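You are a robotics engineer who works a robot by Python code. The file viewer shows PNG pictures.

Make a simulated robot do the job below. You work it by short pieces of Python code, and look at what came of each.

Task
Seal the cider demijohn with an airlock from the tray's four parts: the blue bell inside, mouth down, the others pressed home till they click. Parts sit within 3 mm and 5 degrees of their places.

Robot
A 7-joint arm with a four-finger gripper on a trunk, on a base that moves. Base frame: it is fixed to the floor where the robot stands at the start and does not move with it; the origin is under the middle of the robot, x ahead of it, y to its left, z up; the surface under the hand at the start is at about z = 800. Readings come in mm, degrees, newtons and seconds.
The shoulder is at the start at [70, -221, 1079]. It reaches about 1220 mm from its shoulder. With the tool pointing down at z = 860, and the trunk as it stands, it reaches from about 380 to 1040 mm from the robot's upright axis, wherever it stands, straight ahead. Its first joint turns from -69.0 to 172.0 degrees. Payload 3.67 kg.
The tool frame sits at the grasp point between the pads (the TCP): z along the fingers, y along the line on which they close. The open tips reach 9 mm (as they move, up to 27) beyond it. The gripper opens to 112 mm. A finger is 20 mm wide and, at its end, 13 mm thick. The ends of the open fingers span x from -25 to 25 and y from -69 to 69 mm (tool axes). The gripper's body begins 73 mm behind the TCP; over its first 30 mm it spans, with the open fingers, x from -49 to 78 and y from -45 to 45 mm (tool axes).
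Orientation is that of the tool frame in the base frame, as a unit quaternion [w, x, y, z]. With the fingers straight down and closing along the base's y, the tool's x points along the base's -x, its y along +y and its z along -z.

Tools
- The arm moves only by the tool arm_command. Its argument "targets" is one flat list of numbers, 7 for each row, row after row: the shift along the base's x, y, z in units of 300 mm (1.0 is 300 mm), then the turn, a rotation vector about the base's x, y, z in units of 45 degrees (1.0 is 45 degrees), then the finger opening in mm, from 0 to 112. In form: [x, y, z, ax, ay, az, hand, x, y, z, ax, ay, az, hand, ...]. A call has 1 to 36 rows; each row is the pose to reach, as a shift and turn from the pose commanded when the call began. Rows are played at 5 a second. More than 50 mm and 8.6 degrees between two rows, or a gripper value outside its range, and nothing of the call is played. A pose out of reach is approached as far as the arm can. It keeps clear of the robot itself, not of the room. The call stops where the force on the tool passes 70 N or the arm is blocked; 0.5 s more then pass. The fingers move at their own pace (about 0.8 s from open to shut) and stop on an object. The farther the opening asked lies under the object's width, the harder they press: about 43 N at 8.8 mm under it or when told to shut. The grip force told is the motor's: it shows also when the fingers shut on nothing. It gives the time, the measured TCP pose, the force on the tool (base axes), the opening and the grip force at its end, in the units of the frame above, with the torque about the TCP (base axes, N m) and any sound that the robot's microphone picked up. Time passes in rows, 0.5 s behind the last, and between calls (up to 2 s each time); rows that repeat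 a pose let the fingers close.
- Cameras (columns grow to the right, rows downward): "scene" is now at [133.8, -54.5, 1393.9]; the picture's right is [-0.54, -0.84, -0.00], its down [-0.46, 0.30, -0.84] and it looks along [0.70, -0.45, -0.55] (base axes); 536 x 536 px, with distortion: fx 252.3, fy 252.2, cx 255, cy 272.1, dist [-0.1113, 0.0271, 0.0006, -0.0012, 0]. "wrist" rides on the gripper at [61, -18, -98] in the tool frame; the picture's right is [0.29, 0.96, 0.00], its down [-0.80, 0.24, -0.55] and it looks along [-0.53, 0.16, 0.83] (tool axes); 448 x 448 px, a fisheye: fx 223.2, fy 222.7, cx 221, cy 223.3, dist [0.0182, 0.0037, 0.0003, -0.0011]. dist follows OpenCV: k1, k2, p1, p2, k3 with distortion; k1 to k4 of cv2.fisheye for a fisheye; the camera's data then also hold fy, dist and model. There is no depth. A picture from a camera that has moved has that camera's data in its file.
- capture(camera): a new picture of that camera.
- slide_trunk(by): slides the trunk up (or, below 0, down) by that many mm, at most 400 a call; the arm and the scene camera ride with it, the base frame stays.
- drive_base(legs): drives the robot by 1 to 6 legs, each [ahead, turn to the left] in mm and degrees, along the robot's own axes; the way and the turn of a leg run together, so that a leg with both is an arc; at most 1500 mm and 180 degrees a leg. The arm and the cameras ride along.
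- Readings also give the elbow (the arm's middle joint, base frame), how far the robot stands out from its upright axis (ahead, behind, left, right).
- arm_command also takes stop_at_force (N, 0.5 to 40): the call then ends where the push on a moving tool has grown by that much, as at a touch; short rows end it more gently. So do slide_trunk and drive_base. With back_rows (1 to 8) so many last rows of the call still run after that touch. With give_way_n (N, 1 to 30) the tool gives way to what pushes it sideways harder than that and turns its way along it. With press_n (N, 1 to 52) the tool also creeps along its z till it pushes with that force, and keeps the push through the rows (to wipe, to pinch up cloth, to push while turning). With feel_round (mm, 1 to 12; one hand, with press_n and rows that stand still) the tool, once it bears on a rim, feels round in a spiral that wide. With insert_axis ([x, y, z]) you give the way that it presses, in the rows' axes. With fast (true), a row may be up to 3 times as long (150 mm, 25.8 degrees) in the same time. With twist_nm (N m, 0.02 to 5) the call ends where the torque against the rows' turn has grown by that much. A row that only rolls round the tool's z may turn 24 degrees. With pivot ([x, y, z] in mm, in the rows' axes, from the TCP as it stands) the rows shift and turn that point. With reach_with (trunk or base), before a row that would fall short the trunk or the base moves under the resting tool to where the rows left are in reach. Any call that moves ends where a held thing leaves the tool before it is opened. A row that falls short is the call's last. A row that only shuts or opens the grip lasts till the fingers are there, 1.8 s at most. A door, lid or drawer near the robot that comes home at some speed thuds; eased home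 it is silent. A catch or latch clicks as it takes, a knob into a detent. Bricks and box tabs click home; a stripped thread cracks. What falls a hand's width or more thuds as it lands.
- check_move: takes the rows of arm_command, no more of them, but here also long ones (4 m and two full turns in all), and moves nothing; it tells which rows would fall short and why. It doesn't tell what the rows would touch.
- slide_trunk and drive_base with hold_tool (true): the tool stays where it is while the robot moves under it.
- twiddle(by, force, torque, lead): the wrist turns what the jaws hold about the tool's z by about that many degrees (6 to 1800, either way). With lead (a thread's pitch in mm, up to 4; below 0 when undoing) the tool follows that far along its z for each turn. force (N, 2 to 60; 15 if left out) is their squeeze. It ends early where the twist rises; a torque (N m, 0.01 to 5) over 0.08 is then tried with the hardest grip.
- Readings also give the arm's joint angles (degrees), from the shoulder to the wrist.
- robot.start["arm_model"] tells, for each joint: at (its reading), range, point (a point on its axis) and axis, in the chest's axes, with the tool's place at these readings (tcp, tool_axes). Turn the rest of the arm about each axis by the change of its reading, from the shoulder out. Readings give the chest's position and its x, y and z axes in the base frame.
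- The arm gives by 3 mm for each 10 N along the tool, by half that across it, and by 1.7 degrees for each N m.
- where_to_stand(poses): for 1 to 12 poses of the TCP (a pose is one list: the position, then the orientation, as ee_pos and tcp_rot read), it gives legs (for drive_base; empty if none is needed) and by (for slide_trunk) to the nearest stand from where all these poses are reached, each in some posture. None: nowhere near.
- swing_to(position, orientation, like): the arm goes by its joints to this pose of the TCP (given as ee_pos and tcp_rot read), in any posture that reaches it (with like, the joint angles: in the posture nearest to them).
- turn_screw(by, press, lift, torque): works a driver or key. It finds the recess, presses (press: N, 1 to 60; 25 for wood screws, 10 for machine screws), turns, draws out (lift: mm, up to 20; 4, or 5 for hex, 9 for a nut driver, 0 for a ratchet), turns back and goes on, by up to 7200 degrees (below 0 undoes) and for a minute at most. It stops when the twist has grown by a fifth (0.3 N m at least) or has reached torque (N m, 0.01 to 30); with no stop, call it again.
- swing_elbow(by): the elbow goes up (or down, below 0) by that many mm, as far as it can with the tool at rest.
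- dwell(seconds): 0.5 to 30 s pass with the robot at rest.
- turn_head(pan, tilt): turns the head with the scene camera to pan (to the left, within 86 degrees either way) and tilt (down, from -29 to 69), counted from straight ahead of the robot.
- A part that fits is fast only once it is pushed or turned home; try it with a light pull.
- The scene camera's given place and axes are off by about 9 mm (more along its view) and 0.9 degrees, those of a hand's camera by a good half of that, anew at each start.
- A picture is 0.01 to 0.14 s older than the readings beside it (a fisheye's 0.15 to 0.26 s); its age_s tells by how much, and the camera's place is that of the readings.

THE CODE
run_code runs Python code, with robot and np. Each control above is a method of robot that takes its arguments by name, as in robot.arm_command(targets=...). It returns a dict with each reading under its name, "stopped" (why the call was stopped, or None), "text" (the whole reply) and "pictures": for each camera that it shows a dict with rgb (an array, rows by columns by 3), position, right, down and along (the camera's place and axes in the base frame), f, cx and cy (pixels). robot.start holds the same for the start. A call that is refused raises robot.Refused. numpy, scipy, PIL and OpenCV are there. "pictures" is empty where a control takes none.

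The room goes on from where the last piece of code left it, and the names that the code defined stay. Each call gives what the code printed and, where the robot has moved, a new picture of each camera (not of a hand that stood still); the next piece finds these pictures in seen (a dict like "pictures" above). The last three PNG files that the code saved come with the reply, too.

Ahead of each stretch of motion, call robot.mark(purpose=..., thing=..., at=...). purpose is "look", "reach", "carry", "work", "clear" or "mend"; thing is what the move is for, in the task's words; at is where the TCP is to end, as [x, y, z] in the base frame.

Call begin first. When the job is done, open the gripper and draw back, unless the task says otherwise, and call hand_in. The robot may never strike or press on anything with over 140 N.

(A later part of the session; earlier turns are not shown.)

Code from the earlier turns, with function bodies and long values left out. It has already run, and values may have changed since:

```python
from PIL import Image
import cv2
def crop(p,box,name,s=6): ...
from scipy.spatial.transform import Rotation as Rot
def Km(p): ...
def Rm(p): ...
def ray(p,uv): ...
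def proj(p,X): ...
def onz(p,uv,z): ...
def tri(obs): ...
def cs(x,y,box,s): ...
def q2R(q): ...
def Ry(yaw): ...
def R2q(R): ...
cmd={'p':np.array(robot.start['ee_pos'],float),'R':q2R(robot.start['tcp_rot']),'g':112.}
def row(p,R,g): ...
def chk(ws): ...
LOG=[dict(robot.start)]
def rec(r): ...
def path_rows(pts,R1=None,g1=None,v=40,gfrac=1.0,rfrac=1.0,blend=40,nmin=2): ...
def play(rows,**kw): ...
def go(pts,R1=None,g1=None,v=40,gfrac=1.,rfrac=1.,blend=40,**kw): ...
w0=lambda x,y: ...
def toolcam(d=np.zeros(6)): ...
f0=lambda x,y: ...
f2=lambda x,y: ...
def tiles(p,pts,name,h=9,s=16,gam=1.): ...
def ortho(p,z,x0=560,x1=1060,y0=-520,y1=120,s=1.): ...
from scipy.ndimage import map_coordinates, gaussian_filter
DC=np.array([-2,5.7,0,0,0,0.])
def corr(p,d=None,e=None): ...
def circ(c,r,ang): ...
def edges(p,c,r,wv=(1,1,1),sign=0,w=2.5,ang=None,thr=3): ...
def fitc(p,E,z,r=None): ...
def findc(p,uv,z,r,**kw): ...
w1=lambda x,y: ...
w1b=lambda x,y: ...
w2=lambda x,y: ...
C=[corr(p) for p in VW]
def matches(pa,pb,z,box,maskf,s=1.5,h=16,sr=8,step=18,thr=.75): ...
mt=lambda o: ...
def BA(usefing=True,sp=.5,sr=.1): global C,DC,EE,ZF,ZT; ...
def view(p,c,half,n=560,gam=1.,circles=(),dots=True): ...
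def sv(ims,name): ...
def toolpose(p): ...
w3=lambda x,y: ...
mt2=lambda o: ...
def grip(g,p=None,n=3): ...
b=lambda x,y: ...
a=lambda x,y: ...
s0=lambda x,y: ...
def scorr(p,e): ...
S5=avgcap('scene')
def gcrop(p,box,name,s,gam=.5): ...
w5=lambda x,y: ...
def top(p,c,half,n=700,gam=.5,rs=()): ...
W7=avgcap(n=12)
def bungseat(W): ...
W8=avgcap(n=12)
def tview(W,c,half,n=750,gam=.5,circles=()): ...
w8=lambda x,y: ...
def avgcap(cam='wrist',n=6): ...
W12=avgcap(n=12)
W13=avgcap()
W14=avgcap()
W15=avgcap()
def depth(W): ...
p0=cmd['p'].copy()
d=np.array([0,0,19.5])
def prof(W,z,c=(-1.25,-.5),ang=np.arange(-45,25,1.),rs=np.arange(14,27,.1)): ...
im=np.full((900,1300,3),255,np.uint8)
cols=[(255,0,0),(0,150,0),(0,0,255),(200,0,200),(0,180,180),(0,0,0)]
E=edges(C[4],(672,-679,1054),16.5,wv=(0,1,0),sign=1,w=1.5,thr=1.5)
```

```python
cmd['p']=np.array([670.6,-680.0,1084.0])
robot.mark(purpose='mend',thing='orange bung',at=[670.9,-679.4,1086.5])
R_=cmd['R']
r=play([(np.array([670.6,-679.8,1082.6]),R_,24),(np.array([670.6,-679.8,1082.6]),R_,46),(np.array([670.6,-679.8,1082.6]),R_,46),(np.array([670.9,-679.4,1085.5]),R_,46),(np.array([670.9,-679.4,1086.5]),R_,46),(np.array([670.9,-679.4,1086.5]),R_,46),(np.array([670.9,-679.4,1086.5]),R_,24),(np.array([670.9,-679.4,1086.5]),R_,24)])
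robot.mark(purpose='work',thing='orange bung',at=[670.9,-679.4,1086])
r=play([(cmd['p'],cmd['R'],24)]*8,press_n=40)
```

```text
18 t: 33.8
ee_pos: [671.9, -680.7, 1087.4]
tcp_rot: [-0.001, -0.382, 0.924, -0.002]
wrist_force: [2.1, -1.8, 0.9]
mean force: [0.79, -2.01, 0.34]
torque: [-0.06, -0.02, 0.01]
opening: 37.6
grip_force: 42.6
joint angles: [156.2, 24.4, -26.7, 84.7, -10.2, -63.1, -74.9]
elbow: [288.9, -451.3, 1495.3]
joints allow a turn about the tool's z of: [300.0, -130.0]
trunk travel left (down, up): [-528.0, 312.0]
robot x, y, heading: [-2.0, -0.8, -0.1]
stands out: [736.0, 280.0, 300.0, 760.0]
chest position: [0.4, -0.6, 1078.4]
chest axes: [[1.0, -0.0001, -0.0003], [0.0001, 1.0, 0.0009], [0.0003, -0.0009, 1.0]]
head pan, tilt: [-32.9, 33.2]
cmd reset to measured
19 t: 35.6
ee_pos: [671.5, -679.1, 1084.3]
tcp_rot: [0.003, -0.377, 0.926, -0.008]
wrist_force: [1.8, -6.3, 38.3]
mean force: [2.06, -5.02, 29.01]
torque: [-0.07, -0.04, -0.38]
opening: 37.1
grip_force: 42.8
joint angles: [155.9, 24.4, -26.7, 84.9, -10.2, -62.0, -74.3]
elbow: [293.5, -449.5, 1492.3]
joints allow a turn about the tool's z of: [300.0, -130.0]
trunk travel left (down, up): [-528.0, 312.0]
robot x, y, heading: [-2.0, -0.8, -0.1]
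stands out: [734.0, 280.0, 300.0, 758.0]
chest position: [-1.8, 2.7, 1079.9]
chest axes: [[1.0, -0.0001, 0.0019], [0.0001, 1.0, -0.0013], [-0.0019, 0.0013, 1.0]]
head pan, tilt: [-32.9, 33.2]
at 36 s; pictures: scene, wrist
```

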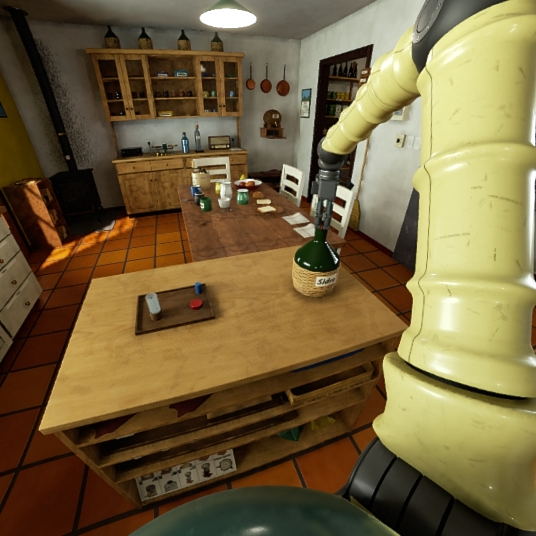

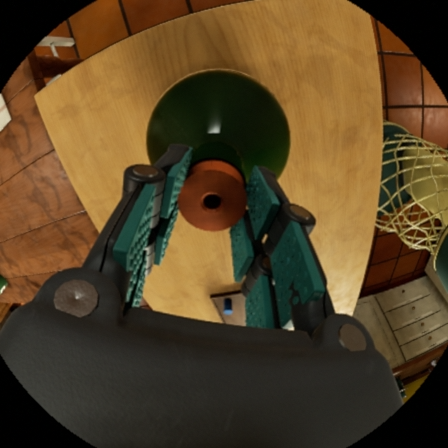

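```python
W19=avgcap();depth(W19)
def seat2(W,z):
    tc=toolcam(DC);tc['rgb']=W['rgb']
    findc(tc,proj(tc,[-.5,0,z]),z,20,wv=(0,1,1),w=2.5,ang=np.r_[120:240:6,-50:50:6],thr=1.5)
    findc(tc,proj(tc,[-.5,0,z+1.5]),z+1.5,5,sign=1,w=2.5)
seat2(W19,16)
cmd['p']=np.array([670.9,-679.4,1067.])
robot.mark(purpose='work',thing='orange bung',at=[670.9,-679.4,1087])
p0=cmd['p'].copy();d=np.array([0,-.3,24.])
r=play([(p0+d*u,cmd['R'],24) for u in(.25,.55,.8,.93,1,1,1,1)])
W20=avgcap();depth(W20);seat2(W20,16)
sv([tview(W,(4,0,25),30,n=560,gam=.4) for W in (W15,W19,W20)],'a.png')
```

```text
circ [  1.65   1.45 150.  ] 82.06 53 0.46
rise 2.5059703571859897
  circ [-0.29  0.02 16.  ] 20.04 34 0.29
  circ [-0.37 -0.02 17.5 ] 5.08 45 0.12
20 t: 37.3
ee_pos: [671.1, -681.0, 1088.3]
tcp_rot: [0.0, -0.383, 0.924, -0.003]
wrist_force: [3.6, -3.3, -2.1]
mean force: [2.72, -2.47, -1.87]
torque: [-0.11, -0.15, 0.01]
opening: 37.1
grip_force: 42.6
joint angles: [156.4, 24.3, -26.6, 84.7, -10.4, -63.1, -74.7]
elbow: [286.5, -452.3, 1495.2]
joints allow a turn about the tool's z of: [300.0, -130.0]
trunk travel left (down, up): [-528.0, 312.0]
robot x, y, heading: [-2.0, -0.8, -0.1]
stands out: [736.0, 280.0, 300.0, 760.0]
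chest position: [1.1, -1.0, 1080.4]
chest axes: [[1.0, 0.0, -0.0006], [0.0, 1.0, 0.0011], [0.0006, -0.0011, 1.0]]
head pan, tilt: [-32.9, 33.2]
  circ [  2.01  -0.25 150.  ] 80.73 53 0.48
rise 6.615427020000552
  circ [-0.42  0.15 16.  ] 20.18 37 0.33
  circ [-0.44  0.03 17.5 ] 5.09 44 0.22
at 37 s; pictures: scene, wrist, a.png
```

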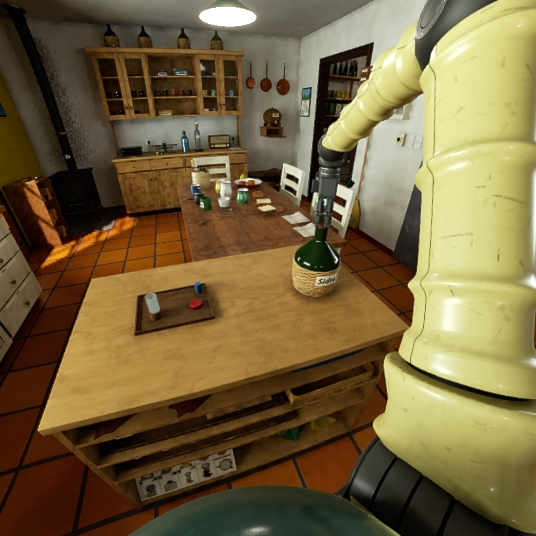

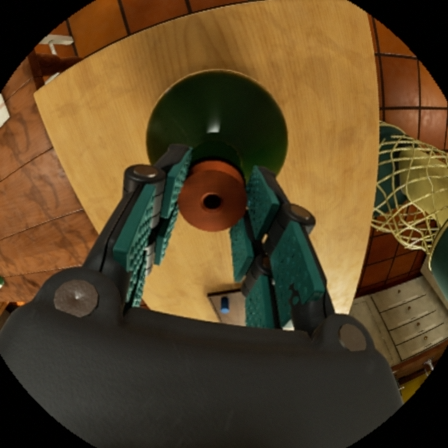

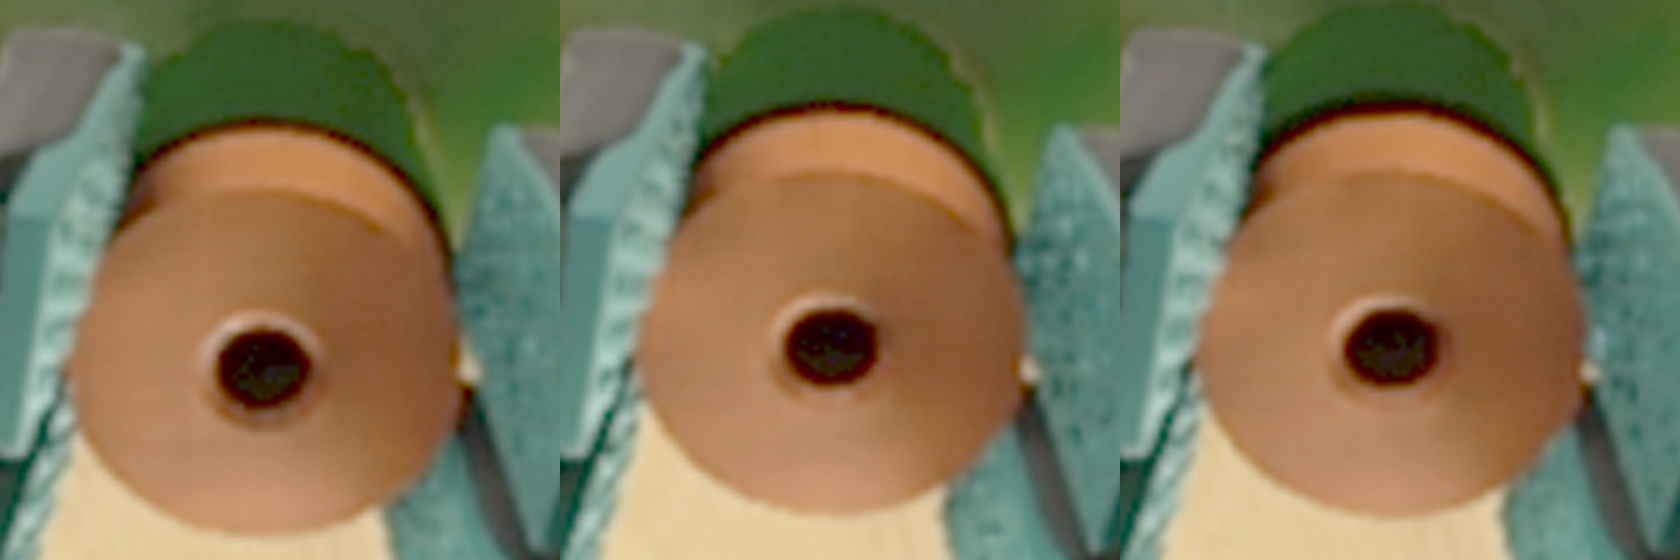

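```python
cmd['p']=np.array([670.9,-679.7,1089.5])
robot.mark(purpose='mend',thing='orange bung',at=[671.4,-680.2,1085])
rows=path_rows([[671.4,-680.2,1094],[671.4,-680.2,1130]],v=12,blend=2)
r=play(rows)
r=go([[671.4,-680.2,1081]],v=5,stop_at_force=10)
W22=avgcap();depth(W22);seat2(W22,16)
```

```text
21 t: 38.8
ee_pos: [672.0, -679.2, 1129.8]
tcp_rot: [-0.001, -0.383, 0.924, 0.0]
wrist_force: [-0.4, 0.3, -0.5]
torque: [-0.03, 0.0, 0.0]
opening: 37.1
grip_force: 42.4
joint angles: [157.7, 23.6, -26.5, 82.0, -10.2, -67.6, -74.9]
elbow: [277.6, -441.5, 1502.8]
joints allow a turn about the tool's z of: [290.0, -130.0]
trunk travel left (down, up): [-528.0, 312.0]
robot x, y, heading: [-2.0, -0.8, -0.1]
stands out: [736.0, 280.0, 300.0, 760.0]
chest position: [0.8, -0.6, 1080.4]
chest axes: [[1.0, 0.0, -0.0002], [0.0, 1.0, 0.0006], [0.0002, -0.0006, 1.0]]
head pan, tilt: [-32.9, 33.2]
22 t: 41.4
ee_pos: [670.4, -680.3, 1084.4]
tcp_rot: [0.0, -0.383, 0.924, -0.004]
wrist_force: [0.7, -0.2, 8.1]
torque: [-0.17, -0.03, -0.05]
opening: 37.1
grip_force: 42.9
joint angles: [156.1, 24.7, -26.4, 84.8, -10.8, -62.7, -74.5]
elbow: [286.8, -452.7, 1494.7]
joints allow a turn about the tool's z of: [300.0, -130.0]
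trunk travel left (down, up): [-528.0, 312.0]
robot x, y, heading: [-2.0, -0.8, -0.1]
stands out: [736.0, 280.0, 300.0, 759.0]
chest position: [-0.1, -0.0, 1080.5]
chest axes: [[1.0, 0.0, 0.0002], [0.0, 1.0, 0.0], [-0.0002, 0.0, 1.0]]
head pan, tilt: [-32.9, 33.2]
  circ [  0.76  -0.29 150.  ] 82.17 53 0.36
rise 2.181141254571651
  circ [-0.45  0.14 16.  ] 20.22 35 0.28
  circ [-0.47  0.06 17.5 ] 5.1 45 0.32
at 41 s; pictures: scene, wrist
```

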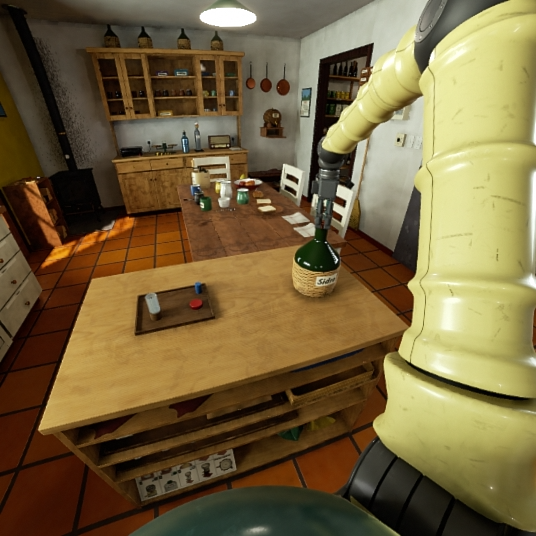

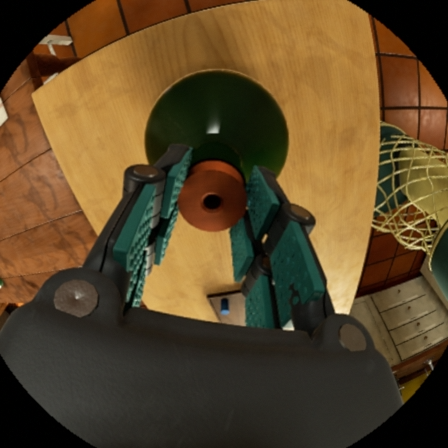

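```python
robot.mark(purpose='work',thing='orange bung',at=[671.4,-680.2,1095])
P=lambda z:np.array([671.4,-680.2,z]);R_=cmd['R']
r=play([(P(1084),R_,46),(P(1085),R_,46),(P(1094),R_,46),(P(1101),R_,46),(P(1102),R_,40),(P(1102),R_,20),(P(1102),R_,0),(P(1099),R_,0)])
W23=avgcap()
r=play([(cmd['p'],cmd['R'],0)]*9,press_n=50)
```

```text
23 t: 44.3
ee_pos: [670.5, -681.0, 1099.1]
tcp_rot: [-0.003, -0.383, 0.924, 0.001]
wrist_force: [0.1, -0.2, 0.3]
torque: [-0.01, 0.0, 0.03]
opening: 0.1
grip_force: 34.8
joint angles: [156.7, 24.5, -26.4, 83.8, -10.7, -64.8, -74.6]
elbow: [284.5, -454.5, 1496.6]
joints allow a turn about the tool's z of: [300.0, -130.0]
trunk travel left (down, up): [-528.0, 312.0]
robot x, y, heading: [-2.0, -0.8, -0.1]
stands out: [736.0, 280.0, 300.0, 761.0]
chest position: [0.4, 0.4, 1079.6]
chest axes: [[1.0, 0.0, -0.0003], [0.0, 1.0, 0.0009], [0.0003, -0.0009, 1.0]]
head pan, tilt: [-32.9, 33.2]
cmd reset to measured
24 t: 46.2
ee_pos: [670.0, -680.2, 1097.0]
tcp_rot: [0.002, -0.384, 0.923, -0.005]
wrist_force: [0.8, -6.3, 50.5]
mean force: [2.19, -5.31, 33.71]
torque: [0.09, 0.08, -0.04]
opening: 0.1
grip_force: 35.2
joint angles: [156.3, 24.8, -26.2, 83.9, -10.9, -63.6, -74.6]
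elbow: [288.9, -454.0, 1493.6]
joints allow a turn about the tool's z of: [300.0, -130.0]
trunk travel left (down, up): [-528.0, 312.0]
robot x, y, heading: [-2.0, -0.8, -0.1]
stands out: [734.0, 280.0, 300.0, 760.0]
chest position: [-2.7, 1.0, 1079.8]
chest axes: [[1.0, -0.0001, 0.0028], [0.0001, 1.0, -0.0021], [-0.0028, 0.0021, 1.0]]
head pan, tilt: [-32.9, 33.2]
at 46 s; pictures: scene, wrist
```

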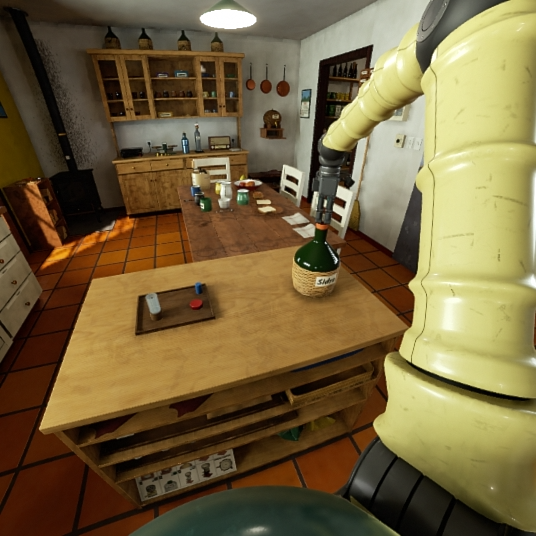

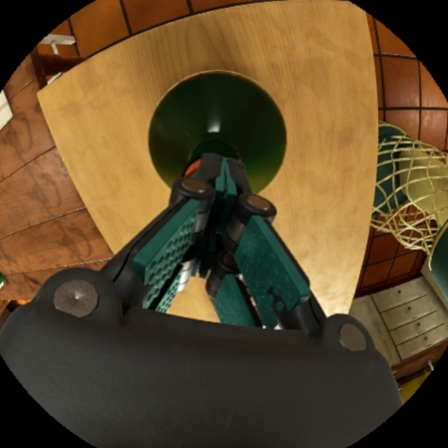

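```python
def depth2(W,r0):
    tc=toolcam(DC);tc['rgb']=W['rgb']
    E=findc(tc,proj(tc,[0,0,150+246*(82.9/r0-1)]),150,r0,wv=(1,1,0),sign=1,w=5,ang=np.r_[-120:90:4]);print('rise',246*(82.9/fitc(tc,E,150)[0][2]-1))
W24=avgcap();depth2(W23,78);depth2(W24,78.5)
cmd['p']=np.array([671.4,-680.2,1072.])
p0=cmd['p'].copy();d=np.array([0.2,-1.5,-7.])
r=play([(p0+d*u,cmd['R'],0) for u in(.35,.7,1,1,1,1,1)])
W25=avgcap();depth2(W25,78.5)
```

```text
circ [  3.72  -2.44 150.  ] 77.06 53 0.42
rise 18.654470616790885
  circ [  3.31  -0.   150.  ] 78.53 53 0.44
rise 13.674836527517147
25 t: 47.7
ee_pos: [669.9, -680.1, 1097.0]
tcp_rot: [0.002, -0.384, 0.923, -0.005]
wrist_force: [0.0, -4.0, 62.8]
mean force: [-0.52, -4.71, 62.91]
torque: [0.19, 0.13, -0.04]
opening: 0.1
grip_force: 35.3
joint angles: [156.2, 25.0, -26.2, 83.8, -10.9, -63.6, -74.6]
elbow: [287.5, -452.5, 1490.1]
joints allow a turn about the tool's z of: [300.0, -130.0]
trunk travel left (down, up): [-528.0, 312.0]
robot x, y, heading: [-2.0, -0.8, -0.1]
stands out: [733.0, 280.0, 300.0, 760.0]
chest position: [-2.7, 2.6, 1080.3]
chest axes: [[1.0, 0.0, 0.0035], [0.0, 1.0, -0.003], [-0.0035, 0.003, 1.0]]
head pan, tilt: [-32.9, 33.2]
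  circ [  3.59  -0.01 150.  ] 78.51 53 0.44
rise 13.767259023892818
at 48 s; pictures: scene, wrist
```

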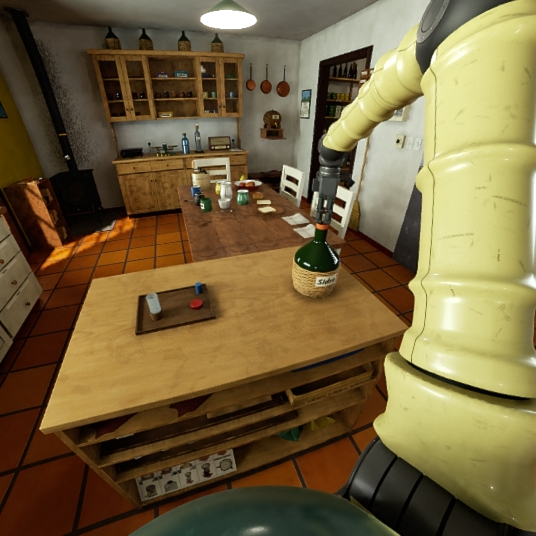

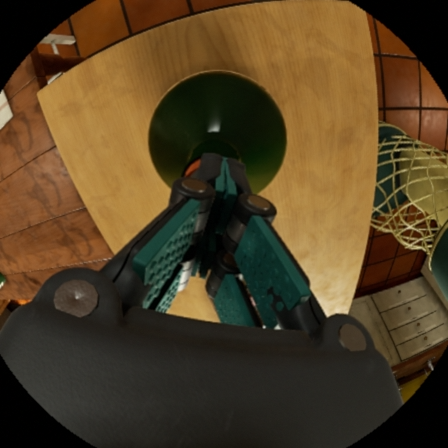

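```python
cmd['p']=np.array([671.6,-681.7,1065.])
robot.mark(purpose='work',thing='orange bung',at=[671.4,-680.2,1084])
r=play([(np.array([671.5,-681,1080.]),R_,0),(P(1097),R_,0),(P(1103),R_,0),(P(1103),R_,25),(P(1103),R_,50),(P(1100),R_,50),(P(1091),R_,50),(P(1085),R_,50)])
W26=avgcap(n=10);depth(W26);seat2(W26,15)
sv([tview(W,(4,0,25),30,n=750,gam=.4) for W in (W22,W26)],'a.png')
```

```text
26 t: 50.2
ee_pos: [669.1, -681.1, 1083.5]
tcp_rot: [-0.002, -0.384, 0.923, 0.001]
wrist_force: [-0.8, 0.4, -1.1]
torque: [-0.01, 0.01, -0.01]
opening: 49.2
grip_force: 0.1
joint angles: [156.2, 25.1, -26.2, 84.6, -11.1, -63.4, -74.4]
elbow: [283.4, -456.9, 1490.1]
joints allow a turn about the tool's z of: [300.0, -130.0]
trunk travel left (down, up): [-528.0, 312.0]
robot x, y, heading: [-2.0, -0.8, -0.1]
stands out: [736.0, 280.0, 300.0, 762.0]
chest position: [0.8, -0.7, 1078.6]
chest axes: [[1.0, 0.0, -0.0001], [0.0, 1.0, 0.0006], [0.0001, -0.0006, 1.0]]
head pan, tilt: [-32.9, 33.2]
  circ [ -0.66  -1.08 150.  ] 82.5 52 0.85
rise 1.195833070153264
  circ [-2.24  0.61 15.  ] 20.13 35 0.25
  circ [-2.29  0.72 16.5 ] 5.06 45 0.14
at 50 s; pictures: scene, wrist, a.png
```

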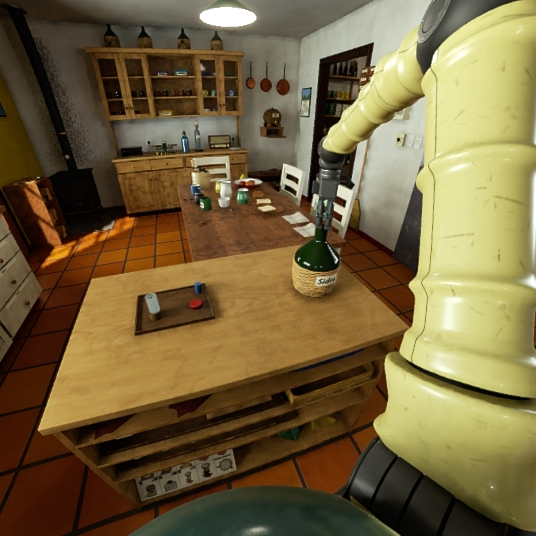

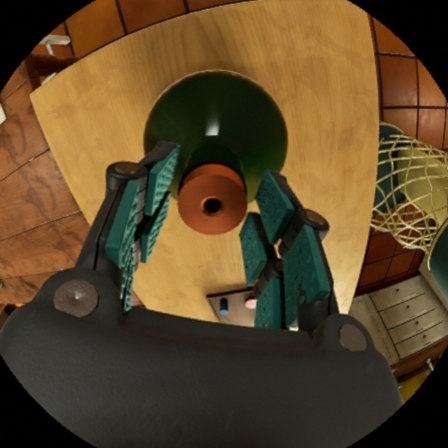

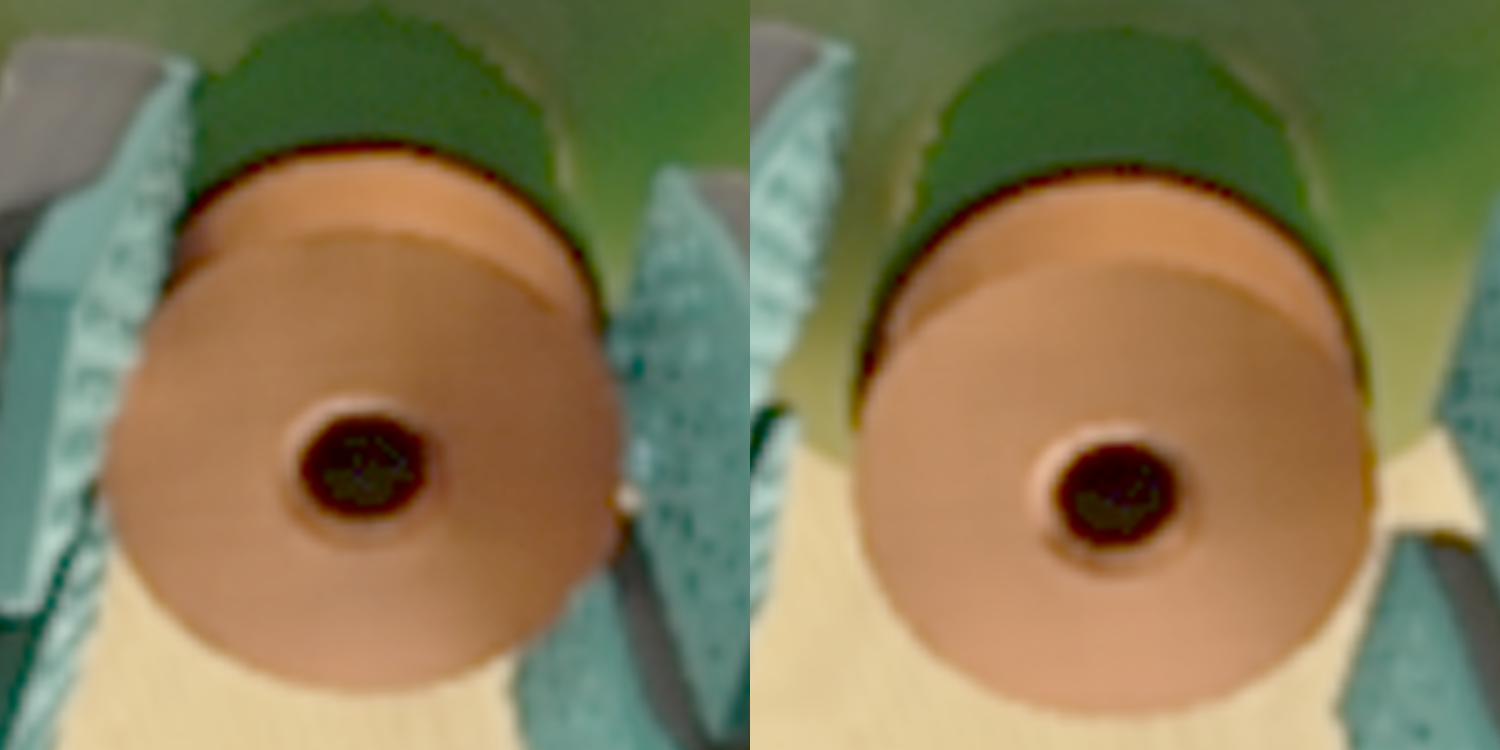

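```python
P=lambda z:np.array([672.2,-678.6,z])
robot.mark(purpose='work',thing='orange bung',at=[672.2,-678.6,1087])
r=play([(P(1086),R_,46),(P(1086),R_,28),(P(1086),R_,28),(P(1086),R_,28)])
W27=avgcap();depth(W27);seat2(W27,16)
r=play([(P(1086+z),R_,28) for z in (1,2,3,4,5)],stop_at_force=4)
W28=avgcap();depth(W28);seat2(W28,16)
```

```text
27 t: 51.2
ee_pos: [671.4, -680.4, 1084.6]
tcp_rot: [-0.002, -0.384, 0.923, 0.001]
wrist_force: [0.1, -2.1, -0.7]
mean force: [0.04, -2.34, 0.09]
torque: [-0.04, 0.0, 0.04]
opening: 37.1
grip_force: 35.6
joint angles: [156.2, 24.9, -26.1, 84.6, -11.1, -63.3, -74.3]
elbow: [288.6, -454.3, 1491.0]
joints allow a turn about the tool's z of: [300.0, -130.0]
trunk travel left (down, up): [-528.0, 312.0]
robot x, y, heading: [-2.0, -0.8, -0.1]
stands out: [737.0, 280.0, 300.0, 760.0]
chest position: [1.0, -1.0, 1078.6]
chest axes: [[1.0, -0.0001, -0.0003], [0.0001, 1.0, 0.0009], [0.0003, -0.0009, 1.0]]
head pan, tilt: [-32.9, 33.2]
  circ [  0.79  -1.59 150.  ] 82.37 53 0.37
rise 1.5928835928666372
  circ [-1.25 -0.07 16.  ] 20.24 35 0.22
  circ [-1.29  0.12 17.5 ] 5.12 45 0.1
28 t: 52.5
ee_pos: [671.9, -679.3, 1088.7]
tcp_rot: [-0.003, -0.384, 0.923, 0.001]
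wrist_force: [0.1, -2.4, -3.7]
torque: [-0.15, 0.0, -0.02]
opening: 37.1
grip_force: 35.0
joint angles: [156.4, 24.8, -26.1, 84.3, -11.0, -63.8, -74.3]
elbow: [285.3, -453.0, 1492.4]
joints allow a turn about the tool's z of: [300.0, -130.0]
trunk travel left (down, up): [-528.0, 312.0]
robot x, y, heading: [-2.0, -0.8, -0.1]
stands out: [738.0, 280.0, 300.0, 760.0]
chest position: [1.1, -1.0, 1078.6]
chest axes: [[1.0, 0.0, -0.0004], [0.0, 1.0, 0.0009], [0.0004, -0.0009, 1.0]]
head pan, tilt: [-32.9, 33.2]
  circ [  2.38  -1.75 150.  ] 80.94 53 0.36
rise 5.948305288576304
  circ [-1.26 -0.1  16.  ] 20.23 34 0.21
  circ [-1.29  0.13 17.5 ] 5.13 45 0.1
at 53 s; pictures: scene, wrist
```

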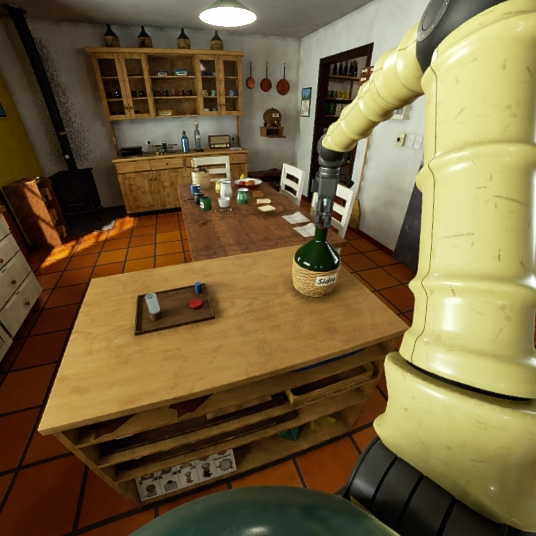

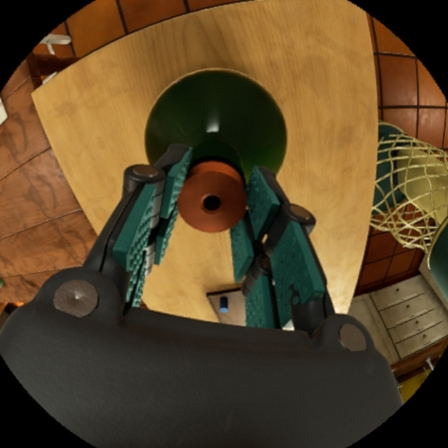

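```python
r=rec(robot.dwell(seconds=0.8));depth(avgcap())
```

```text
29 t: 53.3
ee_pos: [671.9, -679.3, 1088.9]
tcp_rot: [-0.003, -0.384, 0.923, 0.001]
wrist_force: [0.4, -1.9, -1.4]
mean force: [-0.1, -1.56, -1.79]
torque: [-0.11, 0.02, -0.02]
opening: 37.1
grip_force: 34.8
joint angles: [156.4, 24.8, -26.1, 84.3, -11.0, -63.8, -74.3]
elbow: [285.3, -453.0, 1492.4]
trunk travel left (down, up): [-528.0, 312.0]
robot x, y, heading: [-2.0, -0.8, -0.1]
stands out: [738.0, 280.0, 300.0, 760.0]
chest position: [1.0, -1.0, 1078.6]
chest axes: [[1.0, 0.0, -0.0003], [0.0, 1.0, 0.001], [0.0003, -0.001, 1.0]]
head pan, tilt: [-32.9, 33.2]
  circ [  2.58  -1.73 150.  ] 80.63 53 0.4
rise 6.91764506206032
at 53 s; pictures: scene, wrist
```

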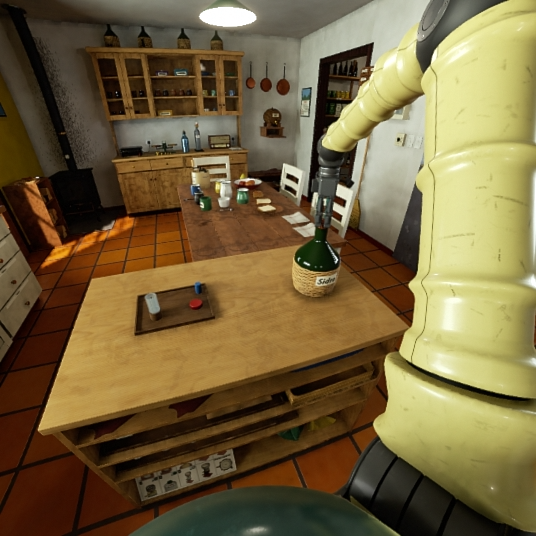

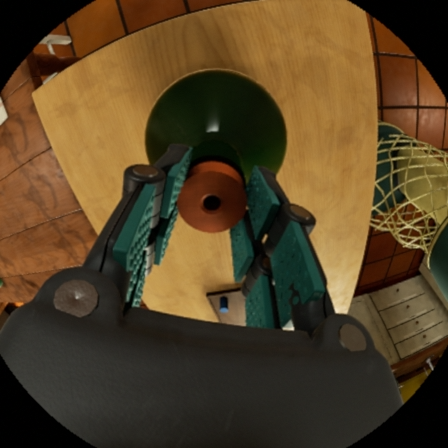

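```python
robot.mark(purpose='mend',thing='orange bung',at=[672.2,-679.2,1085])
P=lambda z:np.array([672.2,-679.2,z])
rows=path_rows([P(1095),P(1122)],g1=24,v=12,blend=2)
r=play(rows)
rows=path_rows([P(1086),P(1078.5)+[0,-.4,0]],v=5,blend=1)
r=play(rows+[rows[-1]]*3,stop_at_force=22)
W31=avgcap();depth(W31);seat2(W31,16)
```

```text
30 t: 54.8
ee_pos: [670.5, -679.4, 1121.7]
tcp_rot: [-0.002, -0.384, 0.923, 0.002]
wrist_force: [-0.1, -0.5, -0.2]
torque: [0.01, -0.03, -0.01]
opening: 37.1
grip_force: 35.3
joint angles: [157.6, 24.2, -26.1, 82.5, -10.9, -67.0, -74.4]
elbow: [276.6, -450.0, 1500.5]
joints allow a turn about the tool's z of: [290.0, -130.0]
trunk travel left (down, up): [-528.0, 312.0]
robot x, y, heading: [-2.0, -0.8, -0.1]
stands out: [736.0, 280.0, 300.0, 760.0]
chest position: [0.8, -0.7, 1078.6]
chest axes: [[1.0, 0.0, -0.0001], [0.0, 1.0, 0.0006], [0.0001, -0.0006, 1.0]]
head pan, tilt: [-32.9, 33.2]
cmd reset to measured
31 t: 57.0
ee_pos: [671.3, -679.9, 1100.3]
tcp_rot: [0.002, -0.383, 0.924, -0.002]
wrist_force: [0.9, -0.5, -0.4]
torque: [0.03, 0.0, -0.01]
opening: 37.0
grip_force: 41.5
joint angles: [157.2, 24.7, -26.1, 84.1, -11.3, -64.2, -74.2]
elbow: [277.9, -452.4, 1494.3]
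joints allow a turn about the tool's z of: [300.0, -130.0]
trunk travel left (down, up): [-528.0, 312.0]
robot x, y, heading: [-2.0, -0.8, -0.1]
stands out: [735.0, 280.0, 300.0, 760.0]
chest position: [1.1, -0.5, 1078.5]
chest axes: [[1.0, 0.0, -0.0004], [0.0, 1.0, 0.0004], [0.0004, -0.0004, 1.0]]
head pan, tilt: [-32.9, 33.2]
stopped in row 9: the force on the tool changed by as much as was asked; the commanded pose now lies on the row's line, as far along as the tool got
  circ [  5.17  -1.32 150.  ] 77.58 53 0.41
rise 16.861484440592427
  circ [-1.23  0.12 16.  ] 20.37 36 0.25
  circ [-1.27  0.15 17.5 ] 5.15 45 0.12
at 57 s; pictures: scene, wrist
```

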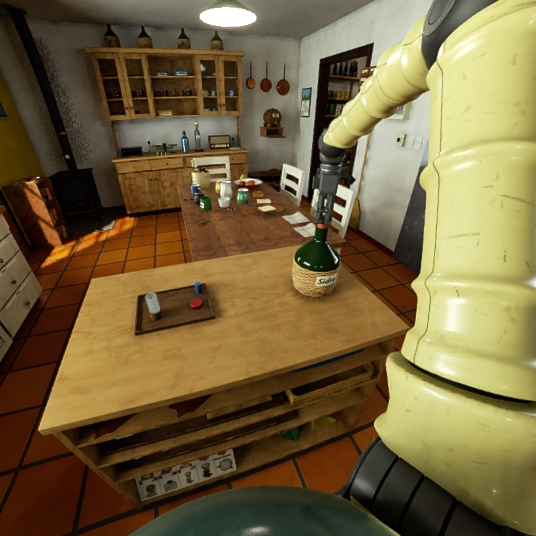

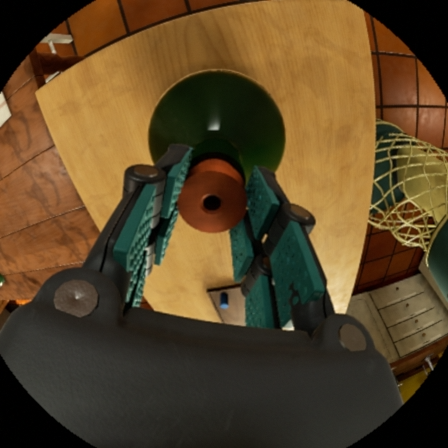

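```python
cmd['p']=P(1101)
rows=path_rows([P(1086),P(1078.5)+[0,-.4,0]],v=4,blend=1)
r=play(rows+[rows[-1]]*4)
W32=avgcap();depth(W32);seat2(W32,16)
```

```text
32 t: 59.5
ee_pos: [671.1, -679.7, 1082.8]
tcp_rot: [0.001, -0.384, 0.923, -0.005]
wrist_force: [1.4, -1.0, 9.0]
mean force: [1.56, -0.83, 9.45]
torque: [-0.19, -0.04, -0.01]
opening: 37.0
grip_force: 41.7
joint angles: [156.4, 25.1, -26.0, 85.1, -11.5, -62.3, -74.0]
elbow: [286.0, -457.9, 1496.4]
joints allow a turn about the tool's z of: [300.0, -130.0]
trunk travel left (down, up): [-528.0, 312.0]
robot x, y, heading: [-2.0, -0.8, -0.1]
stands out: [735.0, 280.0, 300.0, 759.0]
chest position: [0.5, -0.2, 1078.6]
chest axes: [[1.0, 0.0, 0.0002], [0.0, 1.0, 0.0001], [-0.0002, -0.0001, 1.0]]
head pan, tilt: [-32.9, 33.2]
  circ [  0.82   0.97 150.  ] 82.64 53 0.44
rise 0.7613196094784218
  circ [-1.26  0.09 16.  ] 20.43 36 0.25
  circ [-1.31  0.15 17.5 ] 5.14 45 0.11
at 60 s; pictures: scene, wrist
```

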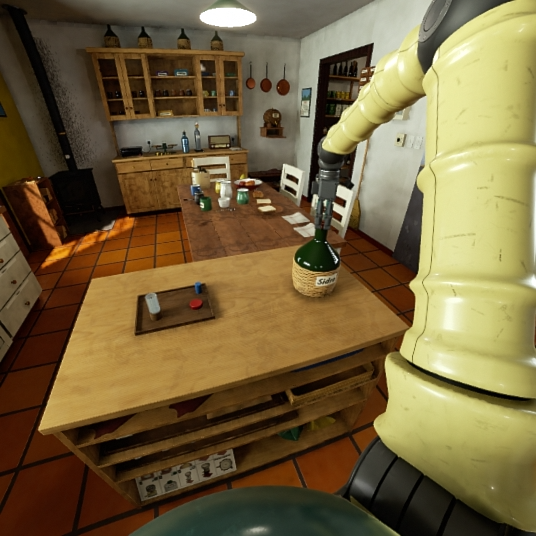

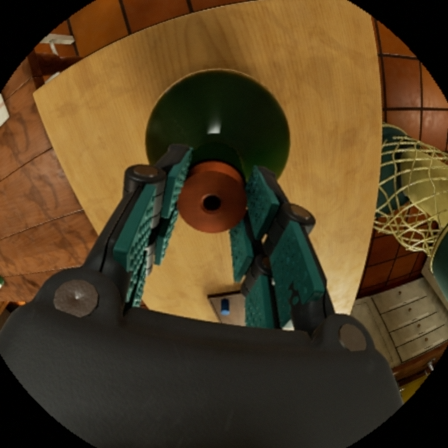

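```python
robot.mark(purpose='work',thing='orange bung',at=[672.2,-679.6,1083])
p0=cmd['p'].copy()
r=play([(p0+np.array([.2,-.3,-4.])*u,R_,24) for u in(.5,1,1,1,1,1)])
W33=avgcap();depth(W33)
p1=cmd['p'].copy();p2=p0+[0,.2,6.5]
r=play([(p1+(p2-p1)*u,R_,24) for u in(.3,.6,.8,.9,1,1,1,1,1)])
W34=avgcap();depth(W34);seat2(W34,16)
```

```text
33 t: 60.8
ee_pos: [671.1, -679.6, 1082.7]
tcp_rot: [0.002, -0.384, 0.923, -0.007]
wrist_force: [-1.3, -1.0, 16.3]
mean force: [-0.7, -0.68, 17.17]
torque: [-0.26, -0.02, -0.01]
opening: 37.0
grip_force: 41.9
joint angles: [156.3, 25.1, -26.0, 85.1, -11.6, -62.1, -74.0]
elbow: [286.0, -457.9, 1496.4]
joints allow a turn about the tool's z of: [300.0, -130.0]
trunk travel left (down, up): [-528.0, 312.0]
robot x, y, heading: [-2.0, -0.8, -0.1]
stands out: [735.0, 280.0, 300.0, 759.0]
chest position: [-1.8, 0.8, 1079.1]
chest axes: [[1.0, -0.0001, 0.0009], [0.0001, 1.0, -0.0005], [-0.0009, 0.0005, 1.0]]
head pan, tilt: [-32.9, 33.2]
  circ [  0.8    1.32 150.  ] 82.69 53 0.46
rise 0.613171419097605
34 t: 62.7
ee_pos: [671.5, -679.0, 1085.1]
tcp_rot: [0.001, -0.384, 0.923, -0.002]
wrist_force: [-0.4, -1.9, -1.7]
mean force: [0.52, -1.66, -1.38]
torque: [-0.09, -0.06, 0.01]
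opening: 37.0
grip_force: 41.8
joint angles: [156.5, 25.1, -25.9, 84.9, -11.5, -62.8, -74.0]
elbow: [286.0, -456.3, 1490.1]
joints allow a turn about the tool's z of: [300.0, -130.0]
trunk travel left (down, up): [-528.0, 312.0]
robot x, y, heading: [-2.0, -0.8, -0.1]
stands out: [736.0, 280.0, 300.0, 760.0]
chest position: [1.3, 0.3, 1080.0]
chest axes: [[1.0, 0.0, -0.0004], [0.0, 1.0, 0.0009], [0.0004, -0.0009, 1.0]]
head pan, tilt: [-32.9, 33.2]
  circ [  1.77   0.05 150.  ] 82.31 53 0.43
rise 1.7674471934845202
  circ [-1.32  0.08 16.  ] 20.41 36 0.27
  circ [-1.36  0.16 17.5 ] 5.15 45 0.1
at 63 s; pictures: scene, wrist
```

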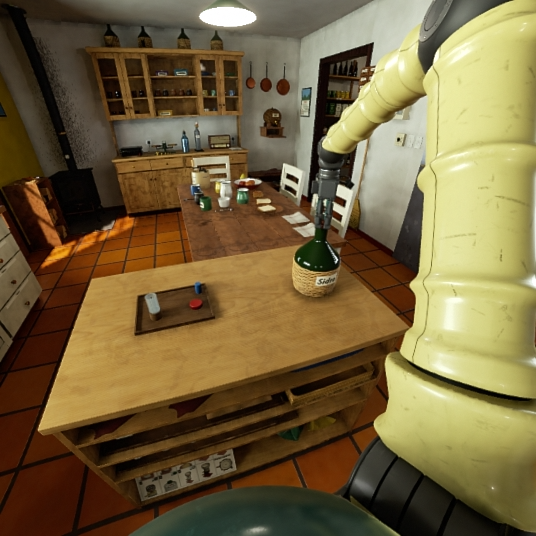

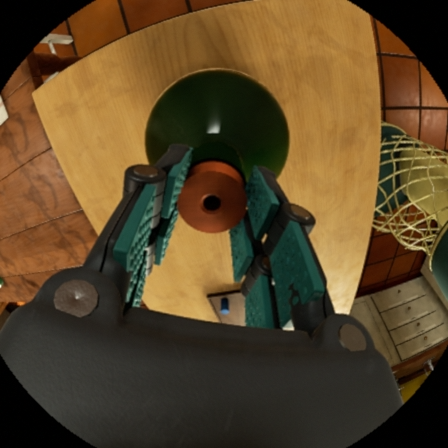

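```python
def cop(r,h=.03):
    F=np.array(r.get('mean force',r['wrist_force']));F2=np.array(r['wrist_force'])
    if abs(F[2]-F2[2])>2.5: F=F2
    F=F+[0,0,.4];T=r['torque'];z=q2R(r['tcp_rot']).apply([0,0,1])
    print('cop',round(1e3*(-h*F[0]-T[1])/F[2],1),round(1e3*(T[0]-h*F[1])/F[2],1),'tilt',np.degrees(z[:2]))
for i in (8,9,10,11,14,15,19,22,24,25,32,33): print(i,LOG[i]['wrist_force'],end=' ');cop(LOG[i])
robot.mark(purpose='work',thing='orange bung',at=[672.2,-679.6,1082])
p0=cmd['p'].copy();rows=[]
for u,tw in zip((.5,1,1,1,1,1,1,1,1,1),(0,0,0,-4,-10,-17,-24,-30,-30,-30)):
    Rt=Rot.from_rotvec(np.array([.8,.55,0])*u,degrees=True)
    rows.append((p0+np.array([.1,-.5,0])*u+[0,0,-40]+Rt.apply([0,0,40]),Rt*Ry(45+tw),24))
r=play(rows,press_n=20);cop(r)
W35=avgcap();depth(W35);seat2(W35,16)
```

```text
8 [-0.9, -1.9, 28.9] cop 0.9 1.6 tilt [ 0.22 -0.53]
9 [-0.6, -5.6, 43.9] cop 1.8 2.7 tilt [ 0.45 -0.8 ]
10 [-2.1, -8.6, 52.9] cop -0.3 5.0 tilt [ 0.41 -0.7 ]
11 [-2.9, 2.7, 14.6] cop 16.8 -11.4 tilt [ 0.22 -0.53]
14 [-0.6, 1.2, 2.5] cop 23.4 -22.8 tilt [ 0.07 -0.47]
15 [-1.3, -6.1, 34.6] cop 0.3 6.4 tilt [ 0.31 -0.74]
19 [1.8, -6.3, 38.3] cop -0.4 3.1 tilt [ 0.66 -0.72]
22 [0.7, -0.2, 8.1] cop 1.1 -19.3 tilt [ 0.18 -0.42]
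24 [0.8, -6.3, 50.5] cop -2.0 5.5 tilt [ 0.43 -0.44]
25 [0.0, -4.0, 62.8] cop -1.8 5.2 tilt [ 0.43 -0.44]
32 [1.4, -1.0, 9.0] cop -0.7 -16.8 tilt [ 0.33 -0.49]
33 [-1.3, -1.0, 16.3] cop 2.3 -13.6 tilt [ 0.52 -0.65]
cmd reset to measured
35 t: 64.9
ee_pos: [671.3, -679.2, 1081.8]
tcp_rot: [-0.001, -0.137, 0.991, 0.002]
wrist_force: [-0.9, -1.9, 19.0]
mean force: [-1.5, -2.39, 20.45]
torque: [-0.09, -0.08, 0.24]
opening: 35.9
grip_force: 38.4
joint angles: [153.1, 20.7, -31.1, 84.3, -2.2, -62.7, -51.4]
elbow: [316.5, -422.3, 1493.6]
joints allow a turn about the tool's z of: [270.0, -160.0]
trunk travel left (down, up): [-528.0, 312.0]
robot x, y, heading: [-2.0, -0.8, -0.1]
stands out: [739.0, 280.0, 300.0, 746.0]
chest position: [-1.4, -0.9, 1079.9]
chest axes: [[1.0, -0.0001, 0.0011], [0.0001, 1.0, -0.0005], [-0.0011, 0.0005, 1.0]]
head pan, tilt: [-32.9, 33.2]
cop 6.0 -0.9 tilt [-0.14  0.21]
  circ [  0.72  -1.76 150.  ] 83.07 53 0.43
rise -0.5159426110939018
  circ [-1.86  0.41 16.  ] 20.57 36 0.41
  circ [-2.11  0.42 17.5 ] 5.24 32 0.12
at 65 s; pictures: scene, wrist
```

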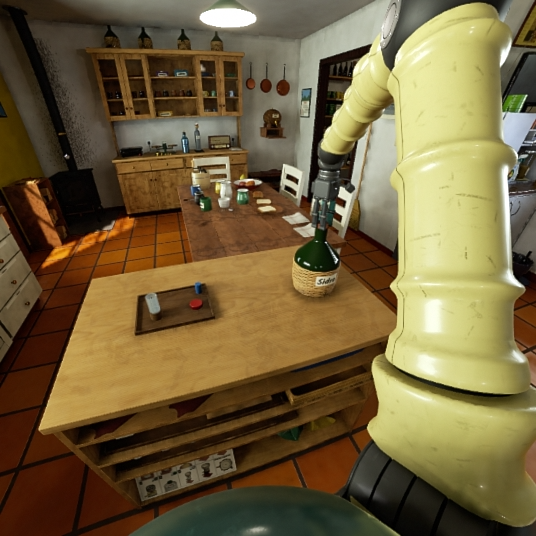

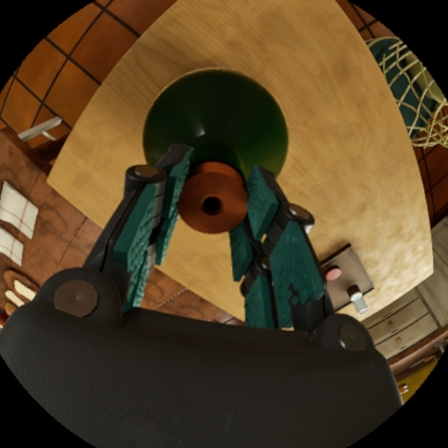

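```python
S35=avgcap('scene')
sv([np.array(Image.fromarray(S['rgb']).crop((285,215,350,305)).resize((650,900),Image.BICUBIC)) for S in (S5,S35)],'b.png')
cmd['p']=rows[-1][0].copy();cmd['p'][2]=1072
p0=cmd['p'].copy();R0=cmd['R'];rows=[]
for u in (.3,.6,.8,.9,1,1,1,1,1):
    Rt=Rot.from_rotvec(-np.array([.4,.3,0])*u,degrees=True)
    rows.append((p0+np.array([-.4,0,13.])*u+[0,0,-40]+Rt.apply([0,0,40]),Rt*R0,24))
r=play(rows)
W36=avgcap();depth(W36);seat2(W36,16)
sv([tview(W,(4,0,25),30,n=560,gam=.4) for W in (W33,W35,W36)],'a.png')
```

```text
36 t: 66.8
ee_pos: [671.2, -680.6, 1084.0]
tcp_rot: [-0.002, -0.129, 0.992, 0.004]
wrist_force: [2.1, 0.9, -2.0]
mean force: [1.54, 0.12, -1.52]
torque: [0.03, -0.09, 0.02]
opening: 35.9
grip_force: 38.9
joint angles: [153.4, 20.5, -31.3, 84.5, -1.9, -62.9, -50.7]
elbow: [314.3, -422.5, 1496.4]
joints allow a turn about the tool's z of: [270.0, -160.0]
trunk travel left (down, up): [-528.0, 312.0]
robot x, y, heading: [-2.0, -0.8, -0.1]
stands out: [738.0, 280.0, 300.0, 747.0]
chest position: [0.7, -0.1, 1079.3]
chest axes: [[1.0, 0.0, -0.0005], [0.0, 1.0, 0.0008], [0.0005, -0.0008, 1.0]]
head pan, tilt: [-32.9, 33.2]
  circ [  0.72  -1.72 150.  ] 82.57 53 0.5
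rise 0.9908732695721283
  circ [-1.85  0.52 16.  ] 20.62 36 0.4
  circ [-2.09  0.45 17.5 ] 5.26 32 0.16
at 67 s; pictures: scene, wrist, b.png, a.png
```

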